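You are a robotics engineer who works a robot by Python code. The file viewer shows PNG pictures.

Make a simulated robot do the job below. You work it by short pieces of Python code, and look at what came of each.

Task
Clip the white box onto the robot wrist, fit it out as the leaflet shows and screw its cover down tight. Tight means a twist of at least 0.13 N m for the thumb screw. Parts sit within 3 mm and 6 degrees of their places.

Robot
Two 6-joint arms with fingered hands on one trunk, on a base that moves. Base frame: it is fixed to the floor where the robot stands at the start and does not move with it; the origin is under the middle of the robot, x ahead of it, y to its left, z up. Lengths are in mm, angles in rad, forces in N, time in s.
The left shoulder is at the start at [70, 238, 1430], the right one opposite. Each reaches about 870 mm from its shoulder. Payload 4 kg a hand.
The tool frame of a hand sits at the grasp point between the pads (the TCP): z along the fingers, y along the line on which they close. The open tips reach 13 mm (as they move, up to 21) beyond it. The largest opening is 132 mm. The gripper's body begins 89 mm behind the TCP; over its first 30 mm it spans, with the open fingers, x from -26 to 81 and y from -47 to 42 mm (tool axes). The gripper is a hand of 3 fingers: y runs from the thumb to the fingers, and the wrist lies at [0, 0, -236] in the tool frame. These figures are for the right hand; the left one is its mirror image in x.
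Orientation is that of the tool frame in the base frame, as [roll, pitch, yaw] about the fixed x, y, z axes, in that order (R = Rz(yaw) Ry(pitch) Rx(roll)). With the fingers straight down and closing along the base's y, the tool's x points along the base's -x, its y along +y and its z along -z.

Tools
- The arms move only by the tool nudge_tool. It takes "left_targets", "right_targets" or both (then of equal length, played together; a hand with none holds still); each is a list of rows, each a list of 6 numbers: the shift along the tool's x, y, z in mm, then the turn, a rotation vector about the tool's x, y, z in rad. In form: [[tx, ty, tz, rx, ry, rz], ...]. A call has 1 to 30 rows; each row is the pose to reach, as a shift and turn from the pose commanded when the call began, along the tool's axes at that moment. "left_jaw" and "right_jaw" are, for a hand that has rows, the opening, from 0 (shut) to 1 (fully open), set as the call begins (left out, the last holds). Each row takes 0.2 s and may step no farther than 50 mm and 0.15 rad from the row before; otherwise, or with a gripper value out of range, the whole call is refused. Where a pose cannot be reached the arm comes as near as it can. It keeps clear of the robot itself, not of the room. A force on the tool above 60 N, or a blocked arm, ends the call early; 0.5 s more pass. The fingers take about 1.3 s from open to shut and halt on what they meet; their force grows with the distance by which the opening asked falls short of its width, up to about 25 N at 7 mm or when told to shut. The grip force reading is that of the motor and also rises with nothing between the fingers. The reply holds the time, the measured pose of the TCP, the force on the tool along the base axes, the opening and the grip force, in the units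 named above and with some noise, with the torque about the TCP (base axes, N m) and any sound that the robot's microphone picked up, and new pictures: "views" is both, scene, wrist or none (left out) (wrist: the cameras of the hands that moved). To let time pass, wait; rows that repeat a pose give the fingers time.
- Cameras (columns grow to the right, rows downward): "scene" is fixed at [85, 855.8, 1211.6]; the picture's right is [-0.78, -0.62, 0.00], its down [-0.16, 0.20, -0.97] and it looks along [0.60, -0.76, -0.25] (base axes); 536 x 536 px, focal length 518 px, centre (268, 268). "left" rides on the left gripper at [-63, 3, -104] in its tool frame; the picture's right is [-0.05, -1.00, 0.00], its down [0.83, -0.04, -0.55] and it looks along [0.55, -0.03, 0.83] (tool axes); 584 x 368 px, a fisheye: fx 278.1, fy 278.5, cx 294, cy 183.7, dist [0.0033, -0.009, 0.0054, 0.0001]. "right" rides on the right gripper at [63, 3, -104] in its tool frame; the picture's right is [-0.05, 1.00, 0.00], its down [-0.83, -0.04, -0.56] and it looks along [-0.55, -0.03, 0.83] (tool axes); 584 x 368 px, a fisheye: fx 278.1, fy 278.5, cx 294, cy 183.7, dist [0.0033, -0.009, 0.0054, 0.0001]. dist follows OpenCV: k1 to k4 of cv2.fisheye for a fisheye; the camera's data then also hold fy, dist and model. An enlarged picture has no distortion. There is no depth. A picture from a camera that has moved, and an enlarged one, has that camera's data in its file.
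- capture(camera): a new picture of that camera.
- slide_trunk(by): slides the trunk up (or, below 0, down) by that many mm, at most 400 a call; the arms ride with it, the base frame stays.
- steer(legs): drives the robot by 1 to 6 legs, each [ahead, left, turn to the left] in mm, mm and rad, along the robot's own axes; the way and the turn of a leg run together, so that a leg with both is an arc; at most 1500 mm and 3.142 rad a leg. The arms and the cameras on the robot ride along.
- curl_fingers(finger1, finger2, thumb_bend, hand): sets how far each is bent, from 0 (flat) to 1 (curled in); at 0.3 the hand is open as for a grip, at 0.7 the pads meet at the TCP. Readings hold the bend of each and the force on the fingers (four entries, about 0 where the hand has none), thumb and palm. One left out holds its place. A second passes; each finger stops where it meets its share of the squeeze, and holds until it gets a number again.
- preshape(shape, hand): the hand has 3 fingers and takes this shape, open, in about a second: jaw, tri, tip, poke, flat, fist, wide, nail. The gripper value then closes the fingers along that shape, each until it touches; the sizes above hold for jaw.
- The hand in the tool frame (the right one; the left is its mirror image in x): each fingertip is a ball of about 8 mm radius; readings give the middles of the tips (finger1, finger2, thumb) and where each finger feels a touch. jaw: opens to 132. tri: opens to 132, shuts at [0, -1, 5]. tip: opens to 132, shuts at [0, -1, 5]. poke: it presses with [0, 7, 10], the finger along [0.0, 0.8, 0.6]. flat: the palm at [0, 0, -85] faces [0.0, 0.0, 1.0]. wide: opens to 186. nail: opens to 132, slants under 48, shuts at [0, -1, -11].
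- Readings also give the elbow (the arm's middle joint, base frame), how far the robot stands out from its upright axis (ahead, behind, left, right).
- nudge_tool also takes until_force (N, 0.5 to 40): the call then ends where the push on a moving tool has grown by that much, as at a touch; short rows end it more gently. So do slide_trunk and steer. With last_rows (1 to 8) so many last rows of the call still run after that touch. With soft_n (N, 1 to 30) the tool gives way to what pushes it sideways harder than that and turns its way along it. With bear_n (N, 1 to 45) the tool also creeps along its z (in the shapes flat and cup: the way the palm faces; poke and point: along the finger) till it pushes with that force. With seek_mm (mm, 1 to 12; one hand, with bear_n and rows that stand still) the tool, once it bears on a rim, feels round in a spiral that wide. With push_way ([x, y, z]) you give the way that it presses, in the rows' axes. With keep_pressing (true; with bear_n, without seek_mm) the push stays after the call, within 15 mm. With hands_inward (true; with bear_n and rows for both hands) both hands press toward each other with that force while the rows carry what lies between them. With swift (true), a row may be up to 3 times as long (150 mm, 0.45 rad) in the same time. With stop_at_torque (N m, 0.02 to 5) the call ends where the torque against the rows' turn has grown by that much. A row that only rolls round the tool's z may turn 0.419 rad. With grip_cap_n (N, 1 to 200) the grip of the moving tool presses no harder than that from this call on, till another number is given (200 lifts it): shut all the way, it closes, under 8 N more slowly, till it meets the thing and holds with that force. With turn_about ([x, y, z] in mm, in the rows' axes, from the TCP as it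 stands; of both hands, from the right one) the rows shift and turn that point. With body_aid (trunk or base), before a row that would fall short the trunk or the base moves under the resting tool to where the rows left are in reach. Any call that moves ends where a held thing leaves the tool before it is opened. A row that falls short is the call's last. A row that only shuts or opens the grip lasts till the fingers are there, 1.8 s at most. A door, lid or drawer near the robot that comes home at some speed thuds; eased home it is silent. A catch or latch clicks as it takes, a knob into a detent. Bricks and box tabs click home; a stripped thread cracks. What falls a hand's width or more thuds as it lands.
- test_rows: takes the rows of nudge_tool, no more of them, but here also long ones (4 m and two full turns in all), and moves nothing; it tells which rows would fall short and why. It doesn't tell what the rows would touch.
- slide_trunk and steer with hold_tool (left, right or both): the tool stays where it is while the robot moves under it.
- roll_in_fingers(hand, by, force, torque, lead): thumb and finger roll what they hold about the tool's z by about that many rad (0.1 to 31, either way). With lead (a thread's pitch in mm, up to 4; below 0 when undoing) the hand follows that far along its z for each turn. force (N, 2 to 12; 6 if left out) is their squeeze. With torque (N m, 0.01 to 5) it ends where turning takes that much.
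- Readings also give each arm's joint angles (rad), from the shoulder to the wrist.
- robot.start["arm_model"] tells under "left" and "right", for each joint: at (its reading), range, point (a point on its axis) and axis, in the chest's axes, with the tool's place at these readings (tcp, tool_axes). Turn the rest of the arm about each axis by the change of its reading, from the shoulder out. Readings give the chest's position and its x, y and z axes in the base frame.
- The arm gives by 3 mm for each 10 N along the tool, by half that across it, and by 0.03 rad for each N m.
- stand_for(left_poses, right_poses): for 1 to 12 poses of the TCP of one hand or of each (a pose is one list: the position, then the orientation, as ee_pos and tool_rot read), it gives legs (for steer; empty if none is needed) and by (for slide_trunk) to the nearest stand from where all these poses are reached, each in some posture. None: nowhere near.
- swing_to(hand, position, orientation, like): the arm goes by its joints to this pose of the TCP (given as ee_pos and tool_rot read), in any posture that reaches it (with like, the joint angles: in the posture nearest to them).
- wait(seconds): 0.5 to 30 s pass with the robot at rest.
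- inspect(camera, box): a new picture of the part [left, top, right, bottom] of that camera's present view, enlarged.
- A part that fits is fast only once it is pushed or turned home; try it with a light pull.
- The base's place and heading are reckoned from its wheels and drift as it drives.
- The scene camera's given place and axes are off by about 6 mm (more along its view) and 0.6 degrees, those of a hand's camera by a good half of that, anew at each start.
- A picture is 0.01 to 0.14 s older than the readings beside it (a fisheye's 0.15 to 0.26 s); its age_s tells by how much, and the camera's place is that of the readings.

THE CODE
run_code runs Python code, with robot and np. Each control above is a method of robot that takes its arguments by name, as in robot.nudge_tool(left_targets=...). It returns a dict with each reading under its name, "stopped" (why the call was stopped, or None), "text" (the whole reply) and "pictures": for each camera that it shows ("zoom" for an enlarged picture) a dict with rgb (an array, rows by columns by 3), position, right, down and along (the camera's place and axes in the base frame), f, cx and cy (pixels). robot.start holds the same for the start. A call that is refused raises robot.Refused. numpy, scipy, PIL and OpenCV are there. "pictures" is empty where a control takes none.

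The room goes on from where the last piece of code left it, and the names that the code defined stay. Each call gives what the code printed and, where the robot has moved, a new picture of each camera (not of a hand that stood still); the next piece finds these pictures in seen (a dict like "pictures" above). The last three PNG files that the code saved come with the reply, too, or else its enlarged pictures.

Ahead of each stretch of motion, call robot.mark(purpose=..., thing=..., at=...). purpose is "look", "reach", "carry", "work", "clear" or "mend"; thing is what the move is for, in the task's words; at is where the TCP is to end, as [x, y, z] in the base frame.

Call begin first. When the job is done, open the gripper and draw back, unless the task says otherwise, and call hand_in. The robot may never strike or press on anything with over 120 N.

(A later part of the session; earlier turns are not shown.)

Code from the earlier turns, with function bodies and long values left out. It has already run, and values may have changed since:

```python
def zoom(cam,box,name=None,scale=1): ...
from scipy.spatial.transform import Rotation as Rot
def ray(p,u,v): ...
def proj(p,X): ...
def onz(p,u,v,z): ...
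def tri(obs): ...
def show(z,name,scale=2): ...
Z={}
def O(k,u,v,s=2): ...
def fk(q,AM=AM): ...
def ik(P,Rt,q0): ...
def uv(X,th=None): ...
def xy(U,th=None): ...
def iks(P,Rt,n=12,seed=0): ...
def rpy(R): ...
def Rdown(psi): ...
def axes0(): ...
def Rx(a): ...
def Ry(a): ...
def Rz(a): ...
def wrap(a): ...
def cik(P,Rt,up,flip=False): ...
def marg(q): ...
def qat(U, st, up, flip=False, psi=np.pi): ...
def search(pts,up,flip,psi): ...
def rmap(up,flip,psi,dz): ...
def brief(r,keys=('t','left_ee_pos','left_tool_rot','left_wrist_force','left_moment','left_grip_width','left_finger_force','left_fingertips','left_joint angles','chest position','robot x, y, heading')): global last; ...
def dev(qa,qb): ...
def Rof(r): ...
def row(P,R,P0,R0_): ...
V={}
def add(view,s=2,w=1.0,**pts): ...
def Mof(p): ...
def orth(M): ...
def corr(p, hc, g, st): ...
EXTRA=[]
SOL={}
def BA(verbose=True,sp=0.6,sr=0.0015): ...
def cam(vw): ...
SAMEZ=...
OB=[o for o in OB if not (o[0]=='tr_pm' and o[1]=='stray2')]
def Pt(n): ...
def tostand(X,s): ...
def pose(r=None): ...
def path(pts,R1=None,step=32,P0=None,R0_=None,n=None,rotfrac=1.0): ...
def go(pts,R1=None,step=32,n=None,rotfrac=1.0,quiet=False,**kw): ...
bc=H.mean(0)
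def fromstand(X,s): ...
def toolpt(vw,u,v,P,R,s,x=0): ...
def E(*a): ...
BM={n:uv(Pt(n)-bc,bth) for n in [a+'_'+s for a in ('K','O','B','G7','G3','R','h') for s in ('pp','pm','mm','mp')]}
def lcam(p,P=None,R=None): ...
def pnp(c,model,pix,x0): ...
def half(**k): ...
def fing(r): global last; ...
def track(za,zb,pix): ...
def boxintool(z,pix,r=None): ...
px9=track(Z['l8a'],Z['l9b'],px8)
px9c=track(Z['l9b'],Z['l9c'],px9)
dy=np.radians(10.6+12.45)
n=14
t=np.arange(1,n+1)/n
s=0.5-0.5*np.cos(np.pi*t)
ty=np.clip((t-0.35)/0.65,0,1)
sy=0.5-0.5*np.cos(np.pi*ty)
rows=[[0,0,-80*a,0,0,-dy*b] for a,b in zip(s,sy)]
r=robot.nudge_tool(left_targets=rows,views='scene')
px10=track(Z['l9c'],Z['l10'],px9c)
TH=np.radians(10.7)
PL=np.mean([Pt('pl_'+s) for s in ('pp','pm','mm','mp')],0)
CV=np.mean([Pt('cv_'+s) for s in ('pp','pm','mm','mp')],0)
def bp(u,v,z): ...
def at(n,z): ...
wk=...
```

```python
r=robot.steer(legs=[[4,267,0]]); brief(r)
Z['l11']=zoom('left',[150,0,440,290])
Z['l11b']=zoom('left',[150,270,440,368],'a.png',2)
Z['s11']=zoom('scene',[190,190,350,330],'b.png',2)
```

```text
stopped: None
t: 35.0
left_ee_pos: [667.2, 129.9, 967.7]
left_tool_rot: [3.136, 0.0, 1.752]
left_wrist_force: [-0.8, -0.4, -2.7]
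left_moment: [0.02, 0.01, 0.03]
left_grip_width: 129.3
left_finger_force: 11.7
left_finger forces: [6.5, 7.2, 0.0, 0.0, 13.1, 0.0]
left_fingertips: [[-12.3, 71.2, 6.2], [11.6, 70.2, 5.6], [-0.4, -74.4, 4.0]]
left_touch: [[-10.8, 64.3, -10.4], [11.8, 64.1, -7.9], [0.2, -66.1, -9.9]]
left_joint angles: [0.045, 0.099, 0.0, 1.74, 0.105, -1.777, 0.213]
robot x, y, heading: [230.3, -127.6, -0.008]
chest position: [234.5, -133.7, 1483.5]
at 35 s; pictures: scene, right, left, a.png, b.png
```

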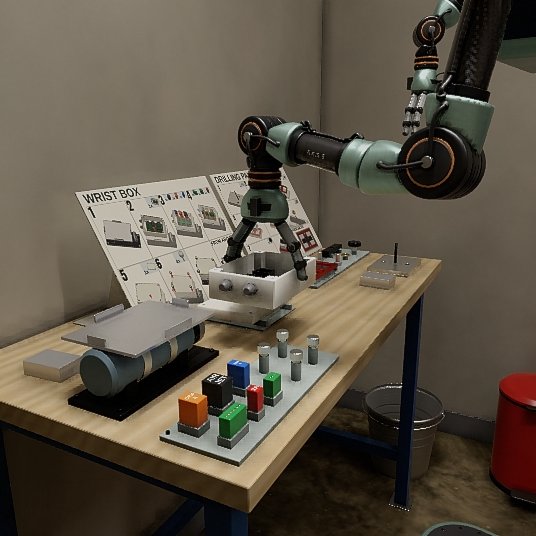

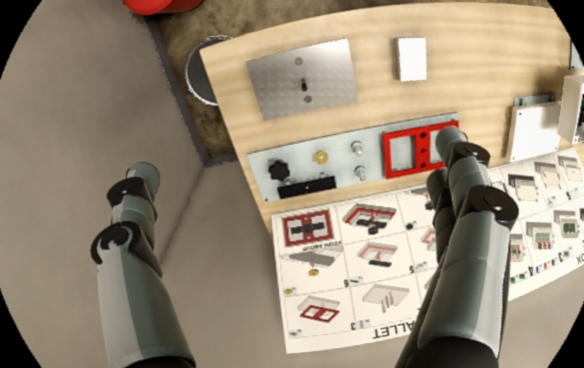

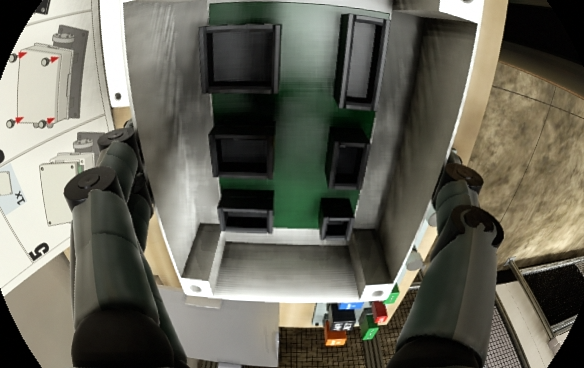

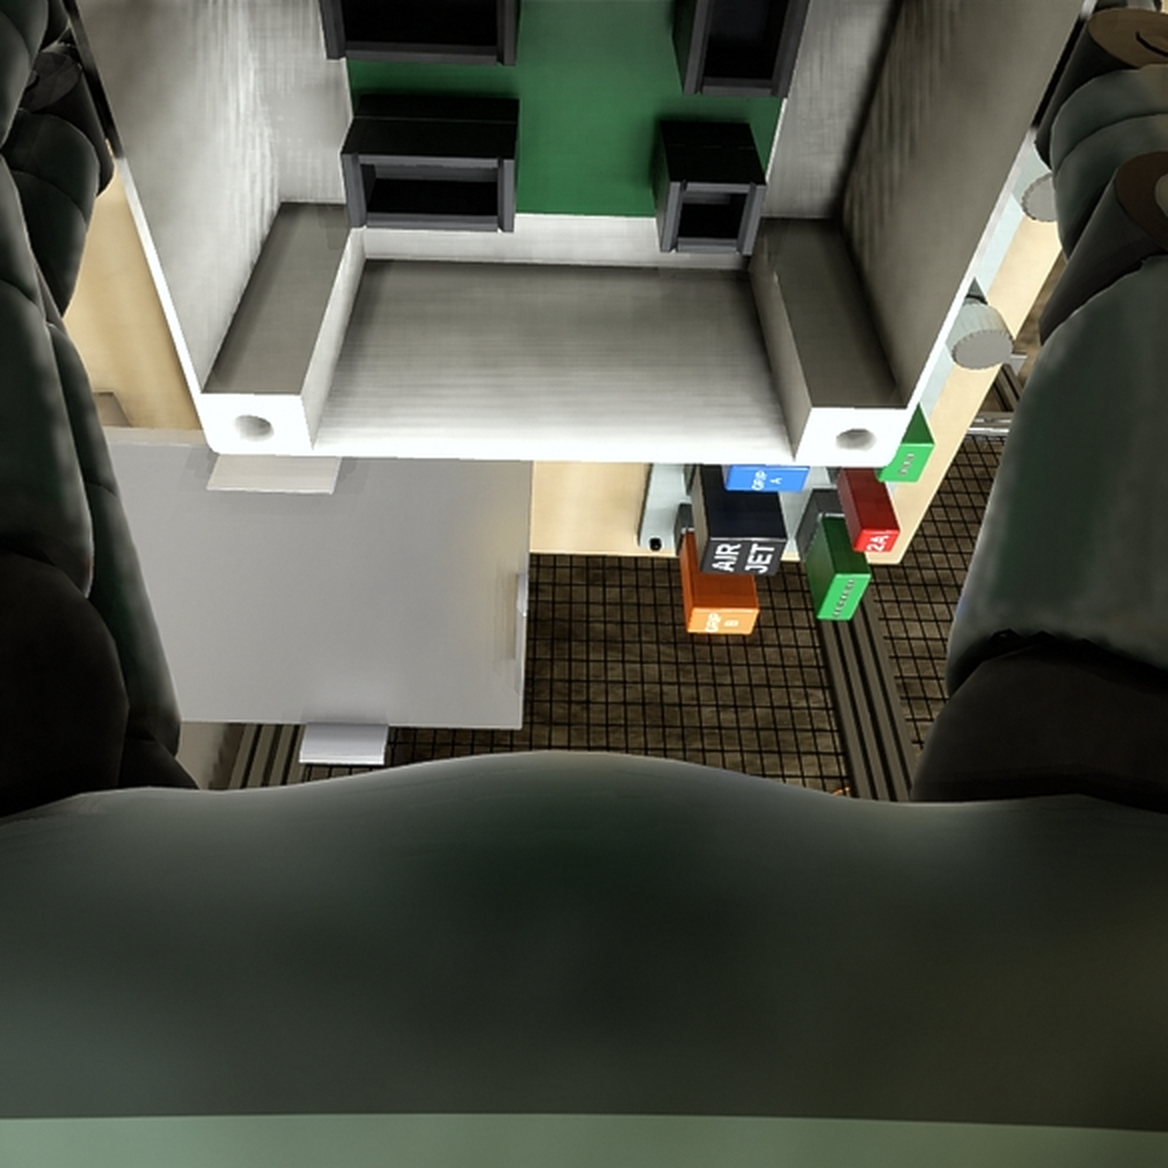

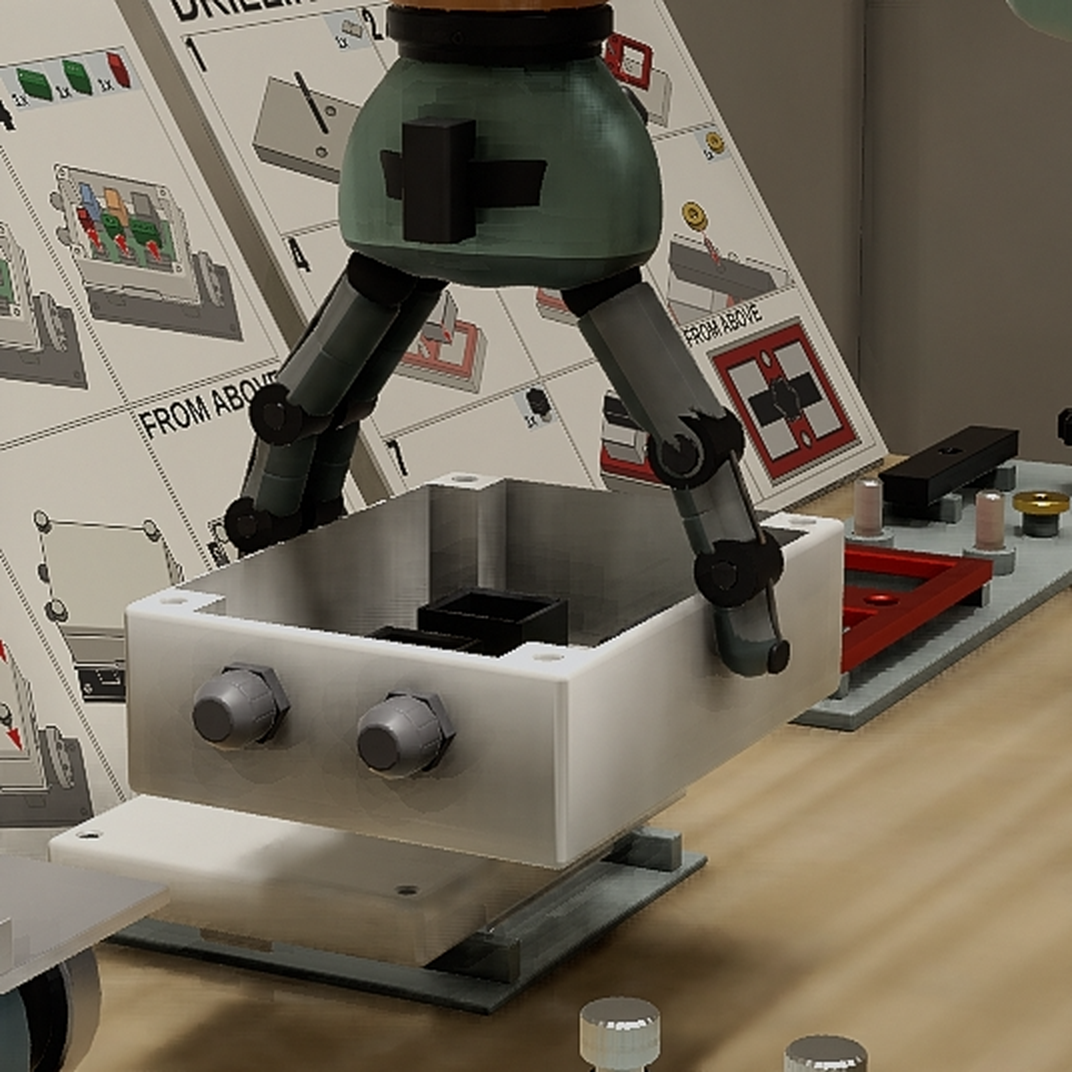

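```python
Z['l11c']=zoom('left',[300,280,410,360],'a.png',2)
Z['l11d']=zoom('left',[170,280,300,368],'b.png',2)
Z['spl']=zoom('scene',[55,285,220,370],'c.png',2)
Z['l11e']=zoom('left',[95,70,145,120])
```

```text
at 35 s; pictures: a.png, b.png, c.png
```

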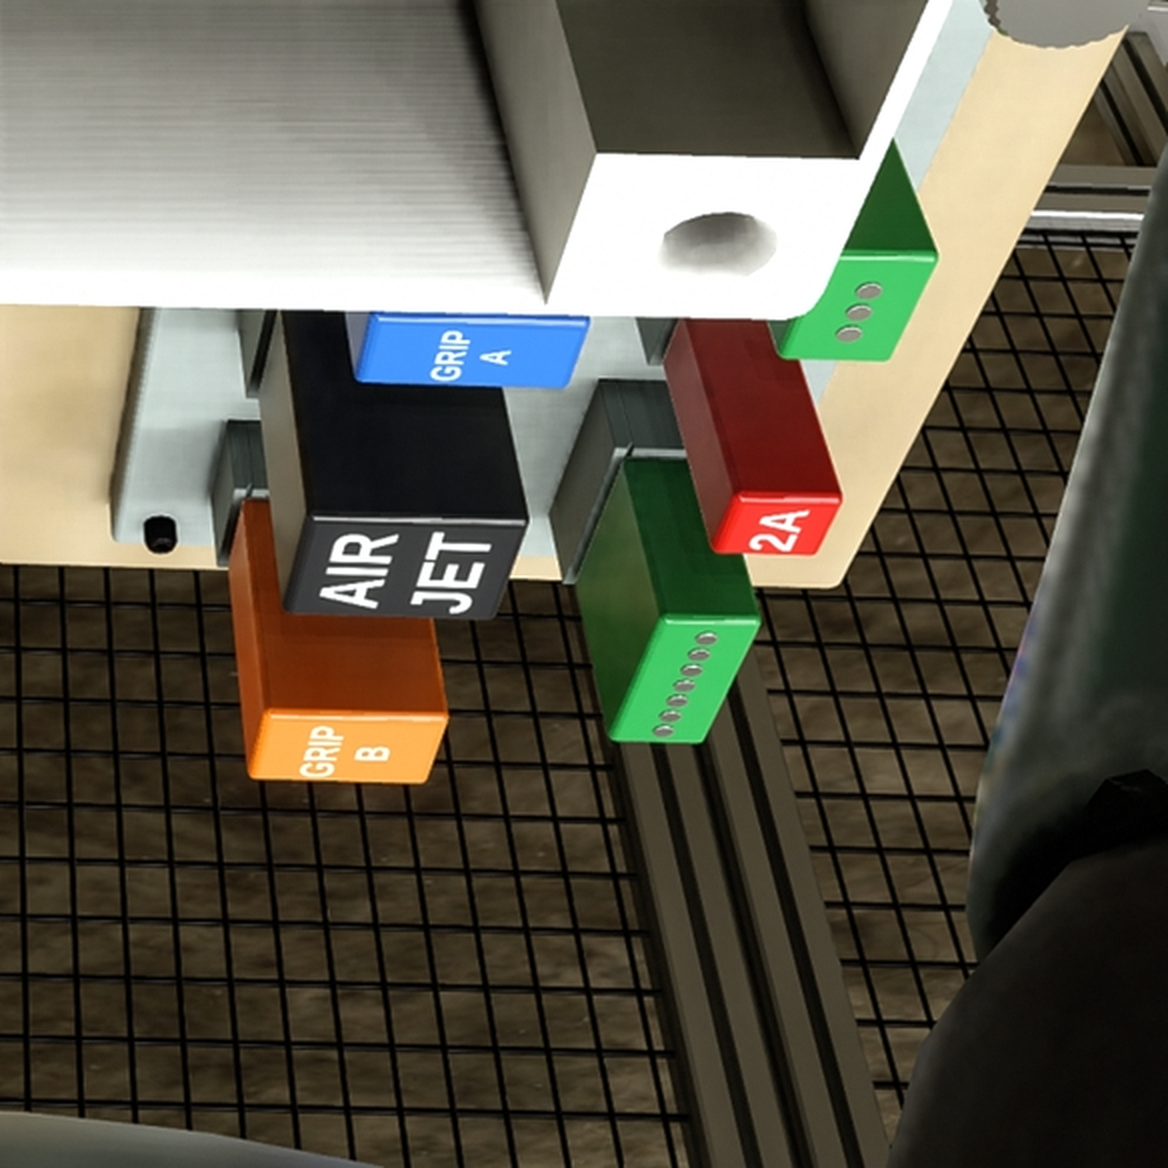

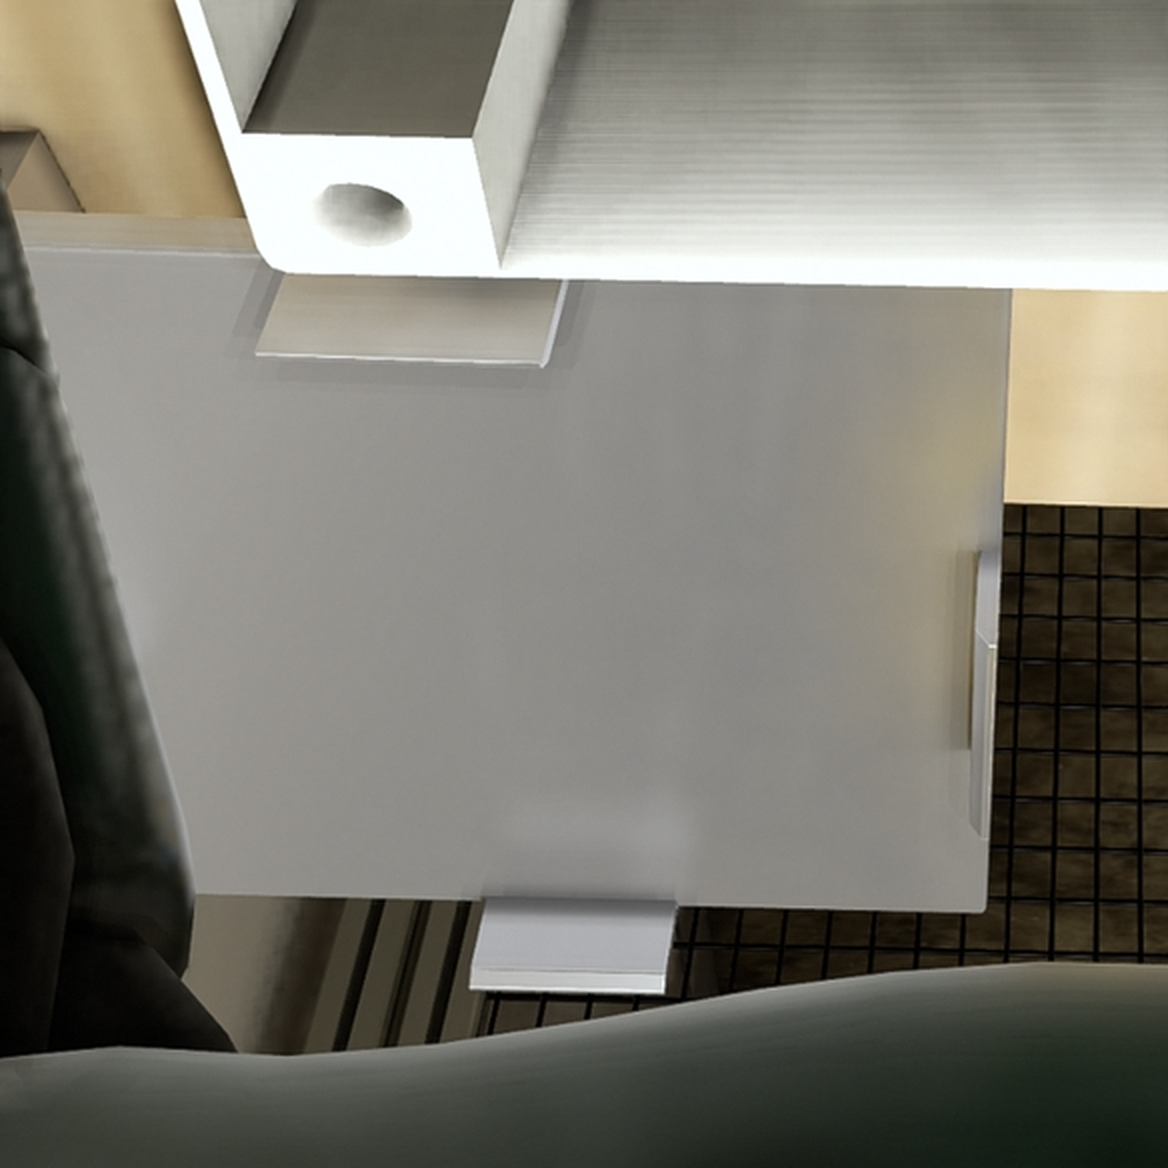

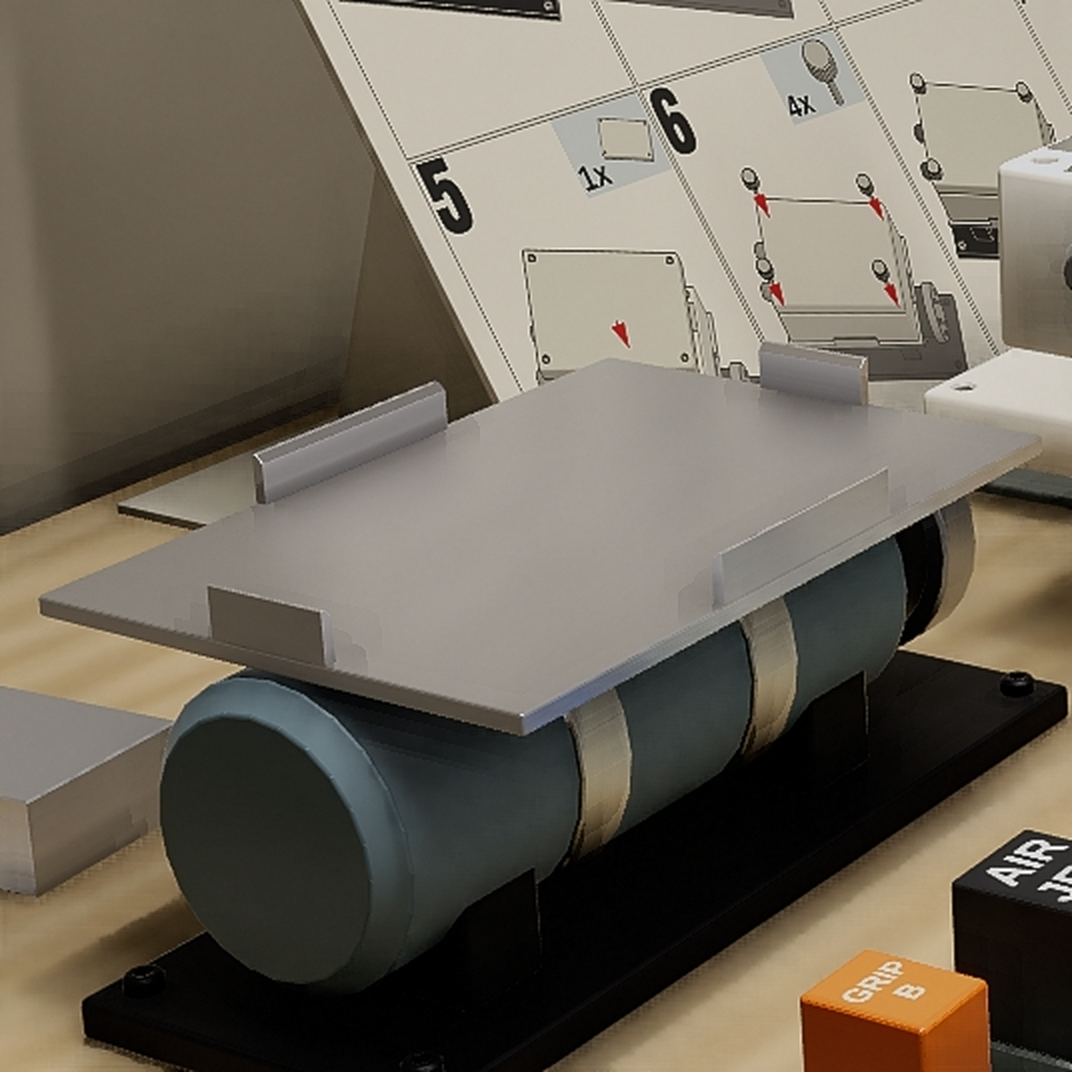

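```python
for k in ('l11','l11b','l11c','l11d','l11e'): V[k]=('left','L11',2)
for k in ('s11','spl'): V[k]=('scene','S',0)
add('l11c',w=0.6,g3c=(858,313),g7a=(706,638),g7c=(684,686),g7b=(663,731),bolt_pp=(160,543),or_pm=(262,710),or_mm=(449,714),or_mp=(427,785),or_pp=(246,780),bk_pm=(313,517),bk_mm=(528,521),bk_mp=(495,620),bk_pp=(283,615),bl_pp=(355,383),bl_mp=(568,388),rd_pm=(738,493),rd_mm=(843,496),rd_mp=(817,555),rd_pp=(713,552),tr_pp=(116,543),q_mp=(719,244))
add('l11d',w=0.7,tp_p=(469,992),tp_m=(665,995),tm_p=(255,353),tm_m=(541,365),tn_m=(997,645),tn_p=(987,836),pl_mp=(986,913),q_pp=(363,214))
add('l11b',sC=(981,349))
add('spl',tp_p=(207,587),tp_m=(321,611),tm_p=(764,341),tm_m=(868,358),tn_m=(887,468),tn_p=(721,553),tf_p=(252,456),tf_m=(437,381),pl_pp=(39,599),pl_mp=(523,719),pl_mm=(1042,438),pl_pm=(610,358))
add('s11',q_pp=(174,600),q_mp=(548,656))
SAMEZ.append(['tp_p','tp_m','tm_p','tm_m','tn_m','tn_p','tf_p','tf_m'])
EXTRA.append(lambda g:(np.linalg.norm(g('P','q_pp')-g('P','q_mp'))-110)/0.2)
for n in ('tf_p','tf_m'):
    o=[o for o in OB if o[0]==n][0]; SOL['P',n]=onz(cam('spl'),o[2],o[3],945)
BA()
PL=np.mean([Pt('pl_'+s) for s in ('pp','pm','mm','mp')],0)
e=Pt('pl_pp')-Pt('pl_pm')+Pt('pl_mp')-Pt('pl_mm'); pth=np.arctan2(-e[0],e[1]); print(PL,np.degrees(pth))
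for n in ['pl_pp','pl_pm','pl_mm','pl_mp','tp_p','tp_m','tm_p','tm_m','tn_m','tn_p','tf_p','tf_m']: print(n,uv(Pt(n)-PL,pth))
print('plate in stand 2',tostand(PL,2),np.degrees(pth-SOL['T',2][2]))
px11=track(Z['l9c'],Z['l11'],px9c); bt,Rbt=boxintool(Z['l11'],px11)
```

```text
cost 147.0 n 973 params 330
('C', 'scene') [ 1.87  0.94 -0.02 -0.26 -1.06  5.33] sd [1.68 2.47 1.46 0.86 2.64 1.18]
('C', 'left') [-0.71  3.12  1.82 -1.7   1.84  3.03] sd [0.9  1.53 2.07 1.12 1.78 2.42]
('C', 'right') [-0.89  0.78  1.85 -7.66 -2.34  1.98] sd [1.81 2.1  2.48 2.25 2.41 2.48]
('G', 'L0') [ 0.13 -0.53 -0.13 -0.59  0.49  1.1 ] sd [0.52 0.54 0.46 1.19 1.24 1.04]
('G', 'L1') [-0.18  0.51  0.42  1.4   0.29 -0.25] sd [0.52 0.54 0.5  1.17 1.18 1.03]
('G', 'L11') [-0.01  0.01 -0.27 -3.59  0.35  0.03] sd [0.6  0.6  0.46 1.28 1.27 1.5 ]
('G', 'L2') [ 0.04  0.04  0.87  0.57 -0.3  -1.06] sd [0.59 0.59 0.46 1.12 1.2  1.06]
('G', 'L3') [-0.43 -0.14  0.1   0.92  1.57 -0.78] sd [0.49 0.45 0.42 1.13 1.31 1.2 ]
('G', 'L4') [ 0.42  0.15 -0.98  0.33 -0.63  0.81] sd [0.48 0.45 0.45 1.35 1.39 1.2 ]
('G', 'R0') [ 0.76 -0.43 -0.19 -1.3  -1.9  -1.67] sd [0.64 0.56 0.57 1.3  1.42 1.37]
('G', 'R1') [-0.69  0.39  0.17  1.19  1.16  1.34] sd [0.63 0.56 0.57 1.32 1.35 1.36]
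('T', 1) [-3.04  6.83  6.88] sd [1.48 1.39 1.73]
('T', 2) [-3.28  8.26  5.5 ] sd [1.16 1.21 2.11]
bad [('or_mm', 'ltray', array([ 0.7, -3.7]))]
[690.03 397.6  932.47] 10.765549087966582
pl_pp [68.49 93.61  0.  ]
pl_pm [ 68.32 -93.96   0.06]
pl_mm [-68.32 -93.56  -0.14]
pl_mp [-68.49  93.92   0.07]
tp_p [16.47 94.   12.72]
tp_m [-15.69  93.69  12.78]
tm_p [ 15.87 -93.33  12.65]
tm_m [-16.48 -93.24  12.78]
tn_m [-69.03 -29.35  12.7 ]
tn_p [-68.4   30.04  12.67]
tf_p [68.16 30.87 12.71]
tf_m [ 68.34 -30.28  12.71]
plate in stand 2 [694.9  389.1  932.47] 10.450586303309088
box [666.9  128.67 978.81] rot [-0.05 -1.03 10.32] err 12.86 in tool [ -1.15  -0.45 -11.12] [-0.71 -0.05  0.06]
at 35 s; pictures: none, as the robot has not moved
```

```python
p2=tostand(PL,2); th2=pth-SOL['T',2][2]; RT=Rdown(th2)
hov=p2-RT@np.array([-0.4,-1.1,0]); hov[2]=990
robot.mark(purpose='carry',thing='white box',at=[float(hov[0]),float(hov[1]),972])
r=go([[669,148,992],[676,200,1004],[hov[0]-1,hov[1]-25,1002],hov],RT,step=24,views='both')
Z['s12']=zoom('scene',[55,235,220,370],'a.png',2)
Z['l12']=zoom('left',[150,0,440,290],'b.png',2)
```

```text
stopped: None
t: 38.5
left_ee_pos: [695.7, 392.5, 986.8]
left_tool_rot: [3.139, 0.006, 1.754]
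left_wrist_force: [-0.1, -1.2, -2.9]
left_moment: [0.01, -0.04, -0.01]
left_grip_width: 129.2
left_finger_force: 11.8
left_finger forces: [6.3, 7.0, 0.0, 0.1, 12.7, 0.0]
left_fingertips: [[-12.3, 71.2, 6.2], [11.6, 70.2, 5.6], [-0.4, -74.4, 4.0]]
left_touch: [[-10.3, 64.0, -10.0], [11.6, 63.9, -8.4], [0.0, -65.8, -10.2]]
left_joint angles: [0.202, 0.716, 0.0, 1.281, 0.705, -1.548, 0.007]
left joints allow a turn about the tool's z of: [2.967, -2.967]
robot x, y, heading: [231.6, -126.7, -0.011]
chest position: [234.9, -127.3, 1482.9]
at 38 s; pictures: scene, right, left, a.png, b.png
```

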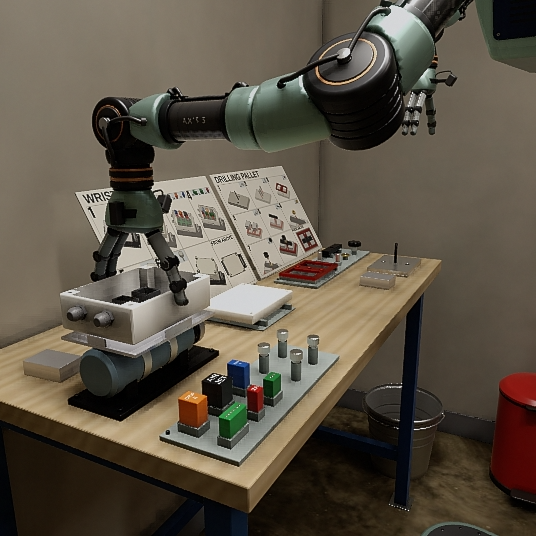

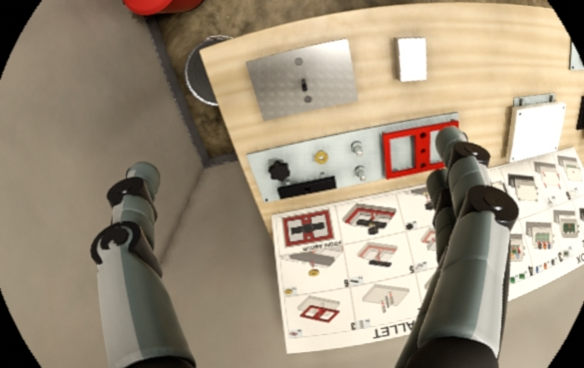

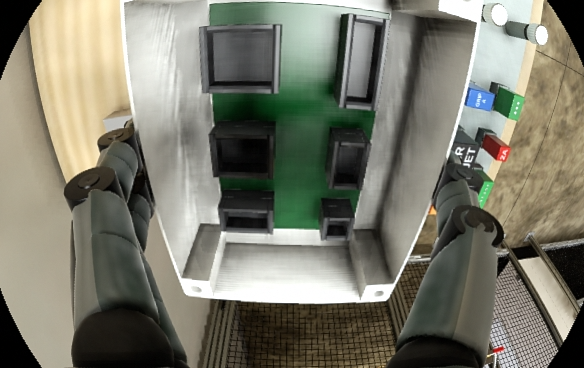

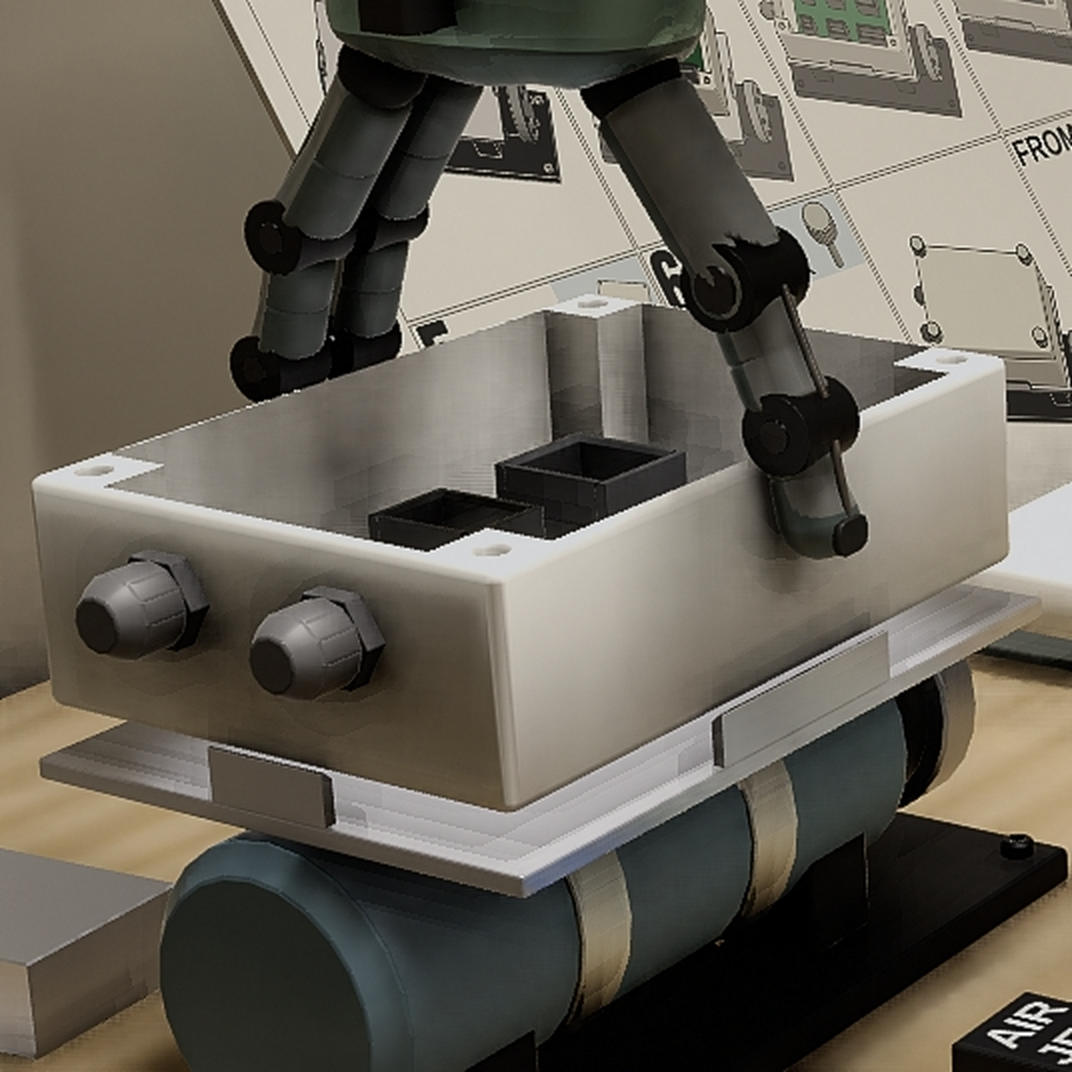

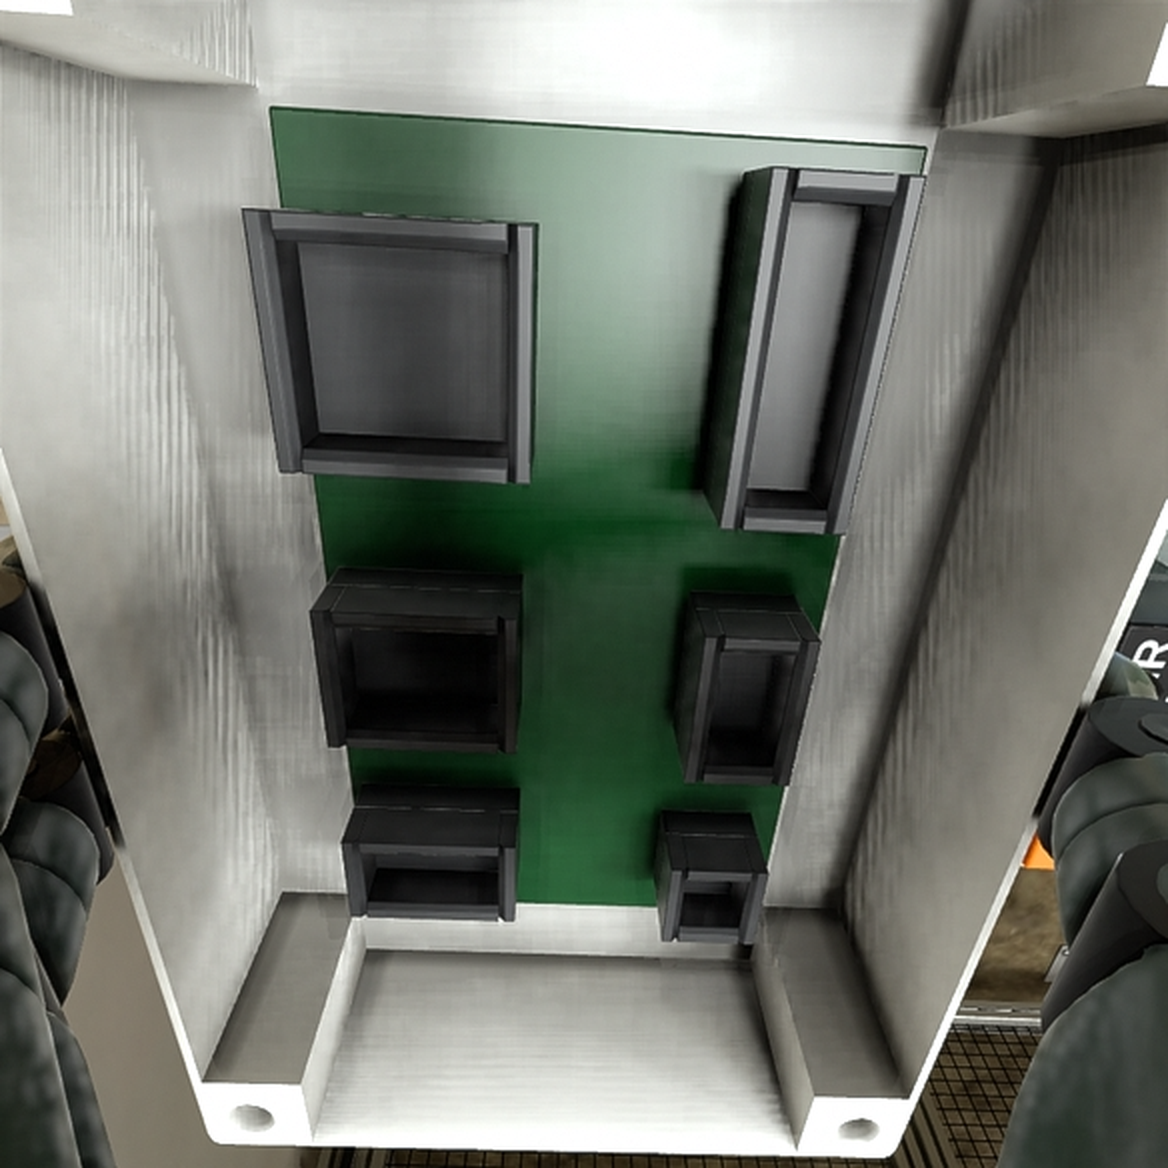

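```python
Z['l12t']=zoom('left',[450,0,560,215],'a.png',2)
Z['s12a']=zoom('scene',[55,300,145,365],'b.png',2)
Z['s12b']=zoom('scene',[130,290,220,360],'c.png',2)
V['s12']=('scene','S',0)
BM.update({'b_mp':np.array([-63.9,88.9,-51.]),})
ps=half(h_pp=(96,470),h_mp=(491,550),h_mm=(951,358),h_pm=(592,302),K_pp=(496,466),K_pm=(577,433),K_mm=(685,452),K_mp=(606,489),O_pp=(369,514),O_pm=(440,488))
X,Rb,err=pnp(cam('s12'),BM,ps,np.r_[PL+[0,0,65],0,0,pth]); print(uv(X-PL,pth),np.degrees(Rot.from_matrix(Rz(-pth)@Rb).as_rotvec()),err)
px12=half(K_pm=(243,209),K_mm=(539,224),K_mp=(530,484),K_pp=(280,472),O_pm=(310,610),O_mm=(521,619),O_mp=(517,753),O_pp=(328,746),B_pm=(343,842),B_mm=(518,849),B_mp=(515,921),B_pp=(351,915),G7_pm=(772,167),G7_mm=(925,177),G7_mp=(843,534),G7_pp=(720,528),G3_pm=(705,636),G3_mm=(821,641),G3_mp=(787,785),G3_pp=(686,781),R_pm=(670,869),R_mm=(767,873),R_mp=(752,944),R_pp=(664,940),h_pp=(251,1118),h_mp=(858,1130))
bt,Rbt=boxintool(Z['l12'],px12); P0,R0_=pose(); print('by arm',uv(fromstand(P0+R0_@bt,2)-PL,pth))
```

```text
[-0.79  2.66 64.18] [ 0.19 -0.44  0.21] 0.9223401717247565
box [694.78 392.04 997.46] rot [ 0.32 -0.64 10.56] err 0.52 in tool [ -0.35  -0.96 -10.66] [-0.49  0.67 -0.06]
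by arm [ 0.42  2.91 64.99]
at 38 s; pictures: a.png, b.png, c.png
```

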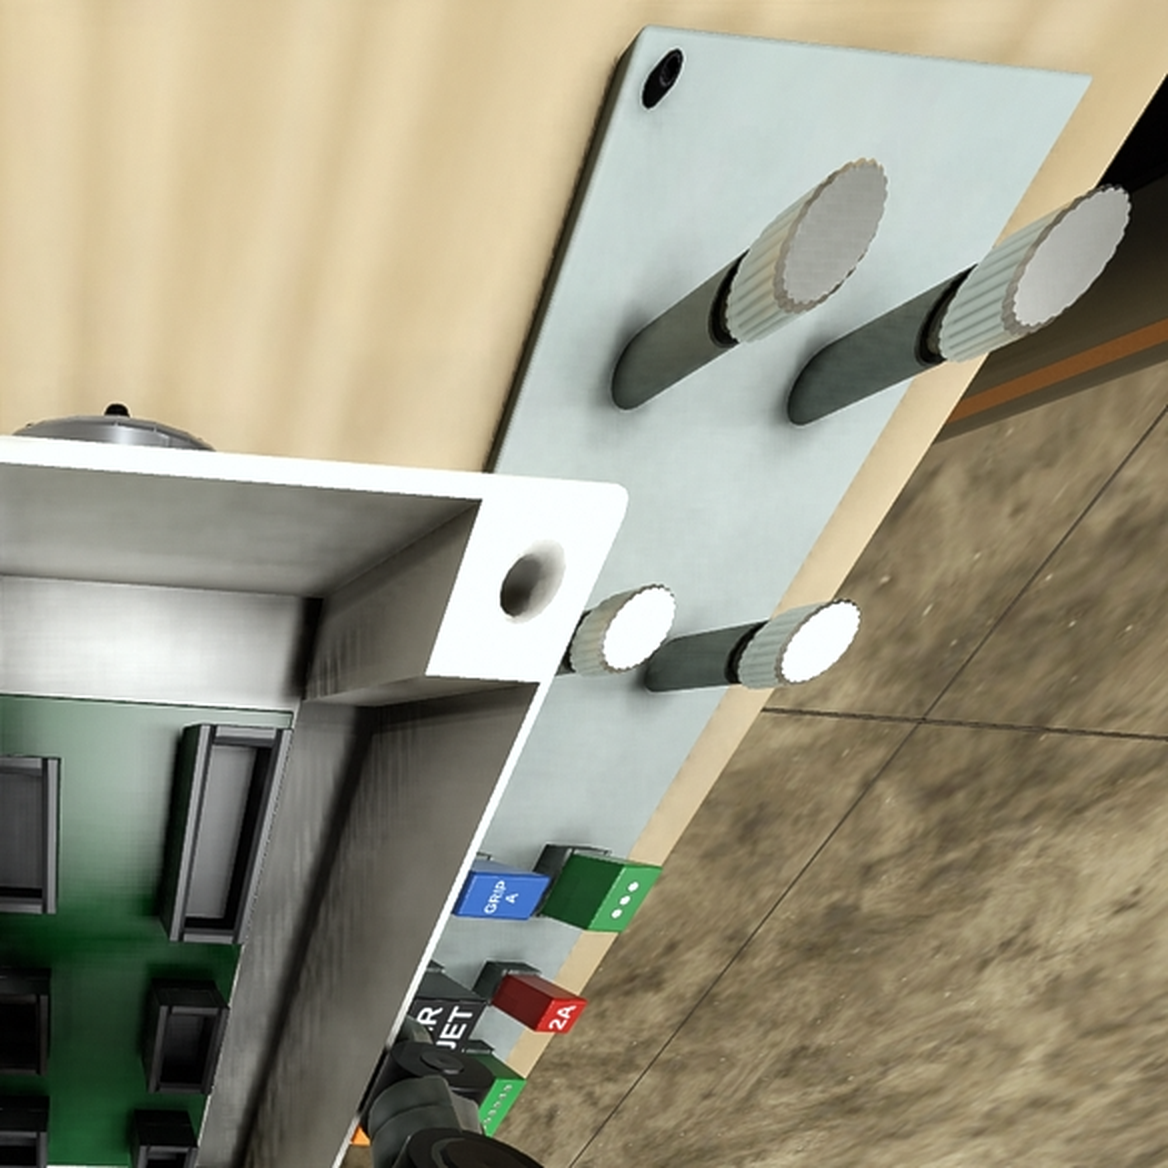

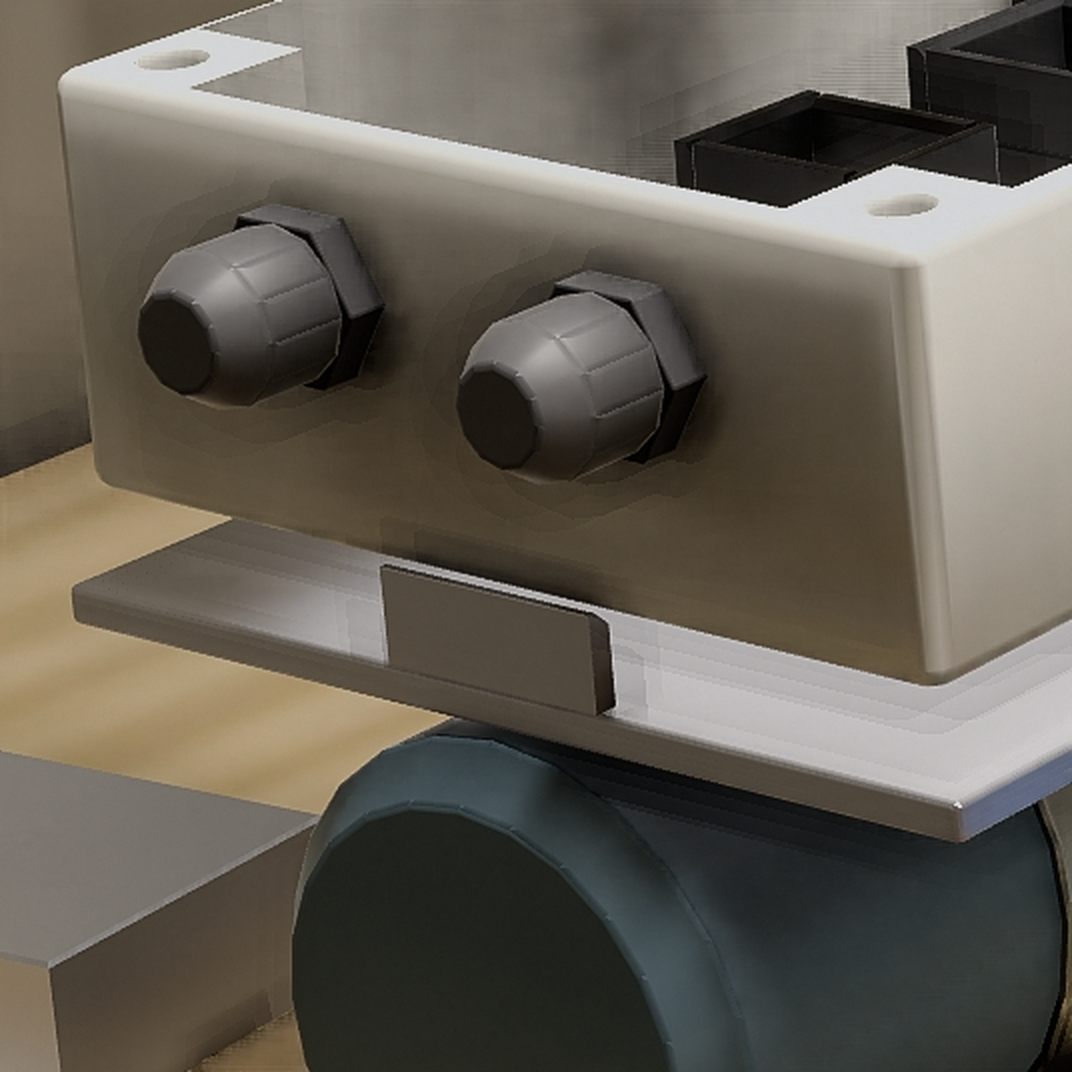

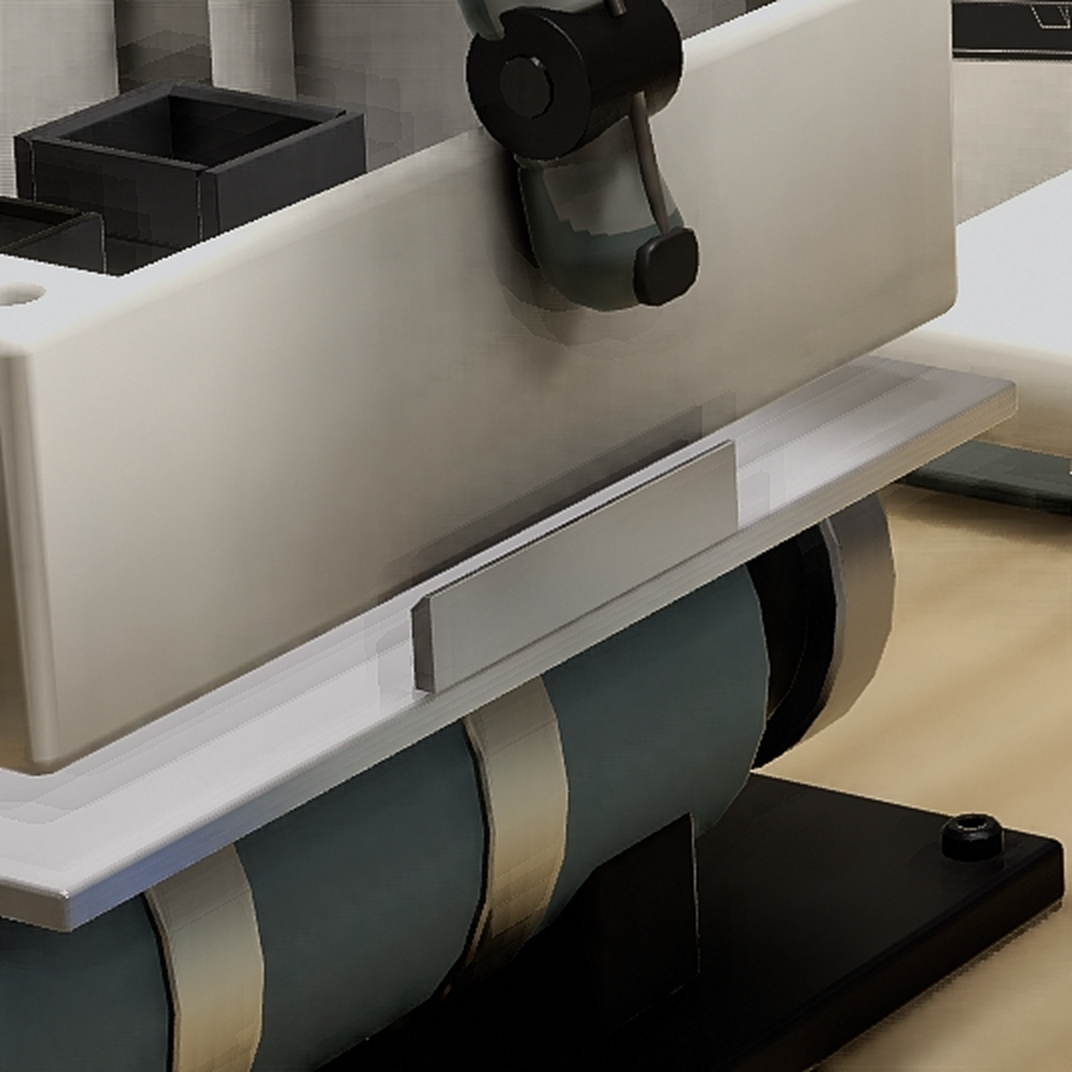

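```python
robot.mark(purpose='work',thing='white box',at=[696.0,389.7,972.0])
rows=[[-2.8,0.1,0,0,0,0.002]]+[[-2.8,0.1,z,0,0,0.002] for z in (1,3,6,9,12,15,18)]
r=robot.nudge_tool(left_targets=rows,until_force=9,views='scene'); brief(r)
Z['s13']=zoom('scene',[55,235,220,370],'a.png',2)
```

```text
stopped: stopped in row 8 (left hand): the force on the tool changed by as much as was asked; the commanded pose now lies on the row's line, as far along as the tool got
t: 40.8
left_ee_pos: [695.4, 390.6, 975.1]
left_tool_rot: [3.141, 0.007, 1.752]
left_wrist_force: [-1.8, 0.2, 0.5]
left_moment: [-0.12, 0.1, -0.08]
left_grip_width: 129.3
left_finger_force: 11.7
left_finger forces: [4.7, 6.5, 0.0, 0.1, 12.6, 0.1]
left_fingertips: [[-12.3, 71.2, 6.2], [11.6, 70.2, 5.6], [-0.4, -74.4, 4.0]]
left_touch: [[-11.3, 62.7, -11.1], [11.9, 62.4, -6.8], [0.1, -67.0, -11.4]]
left_joint angles: [0.218, 0.689, 0.0, 1.243, 0.677, -1.532, -0.014]
left joints allow a turn about the tool's z of: [2.967, -2.967]
robot x, y, heading: [231.6, -126.7, -0.011]
chest position: [234.0, -126.1, 1483.9]
heard: snap
stopped in row 8 (left hand): the force on the tool changed by as much as was asked; the commanded pose now lies on the row's line, as far along as the tool got
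at 41 s; pictures: scene, left, a.png
```

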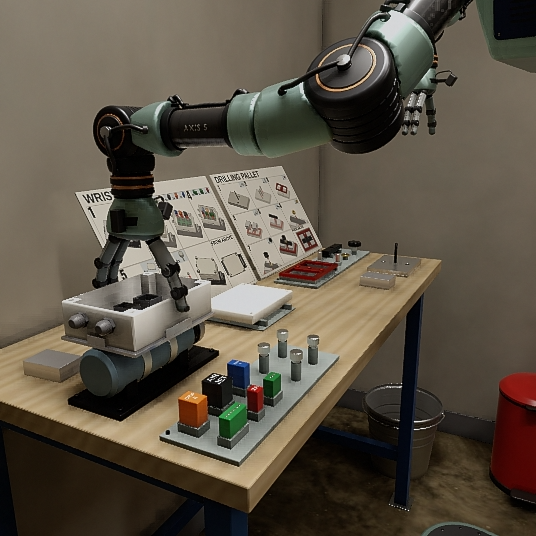

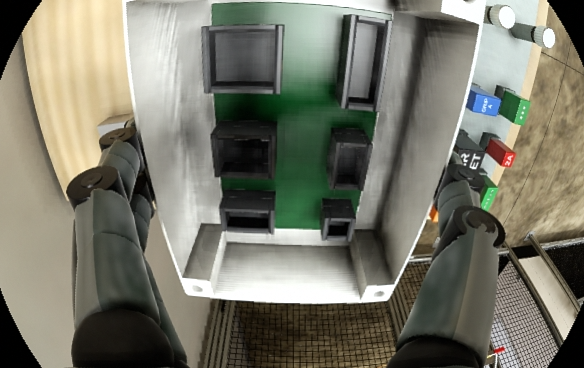

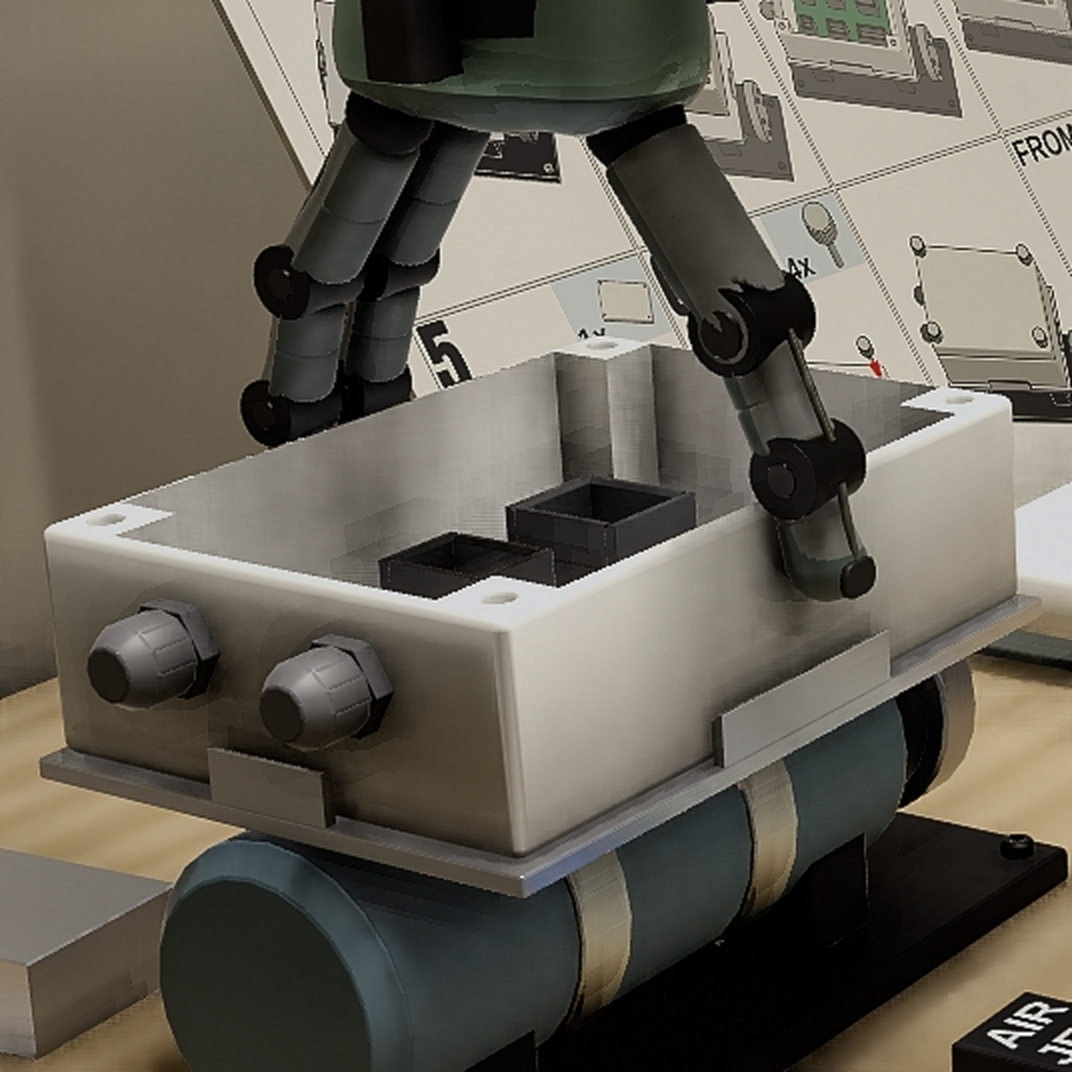

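```python
V['s13']=('scene','S',0)
ps=half(h_pp=(106,520),h_mp=(500,598),h_mm=(958,399),h_pm=(601,344),K_pp=(507,508),K_pm=(588,476),K_mm=(695,493),K_mp=(616,531),O_pp=(380,559),O_pm=(452,532))
X,Rb,err=pnp(cam('s13'),BM,ps,np.r_[PL+[0,0,52],0,0,pth]); print(uv(X-PL,pth),np.degrees(Rot.from_matrix(Rz(-pth)@Rb).as_rotvec()),err)
print('box height on table', bc[2]-onz(cam('sbox'),697/2,836/2,840)[2], uv(onz(cam('s13'),520/2,856/2,PL[2])-PL,pth))
Z['l13t']=zoom('left',[450,0,560,215]); Z['l13']=zoom('left',[150,0,440,290]); r13=last
```

```text
[-2.4   2.47 53.82] [0.12 0.16 0.  ] 0.812056285543567
box height on table 52.22631933761454 [-59.87  84.92   0.  ]
at 41 s; pictures: 140_zoom.png, 141_zoom.png
```

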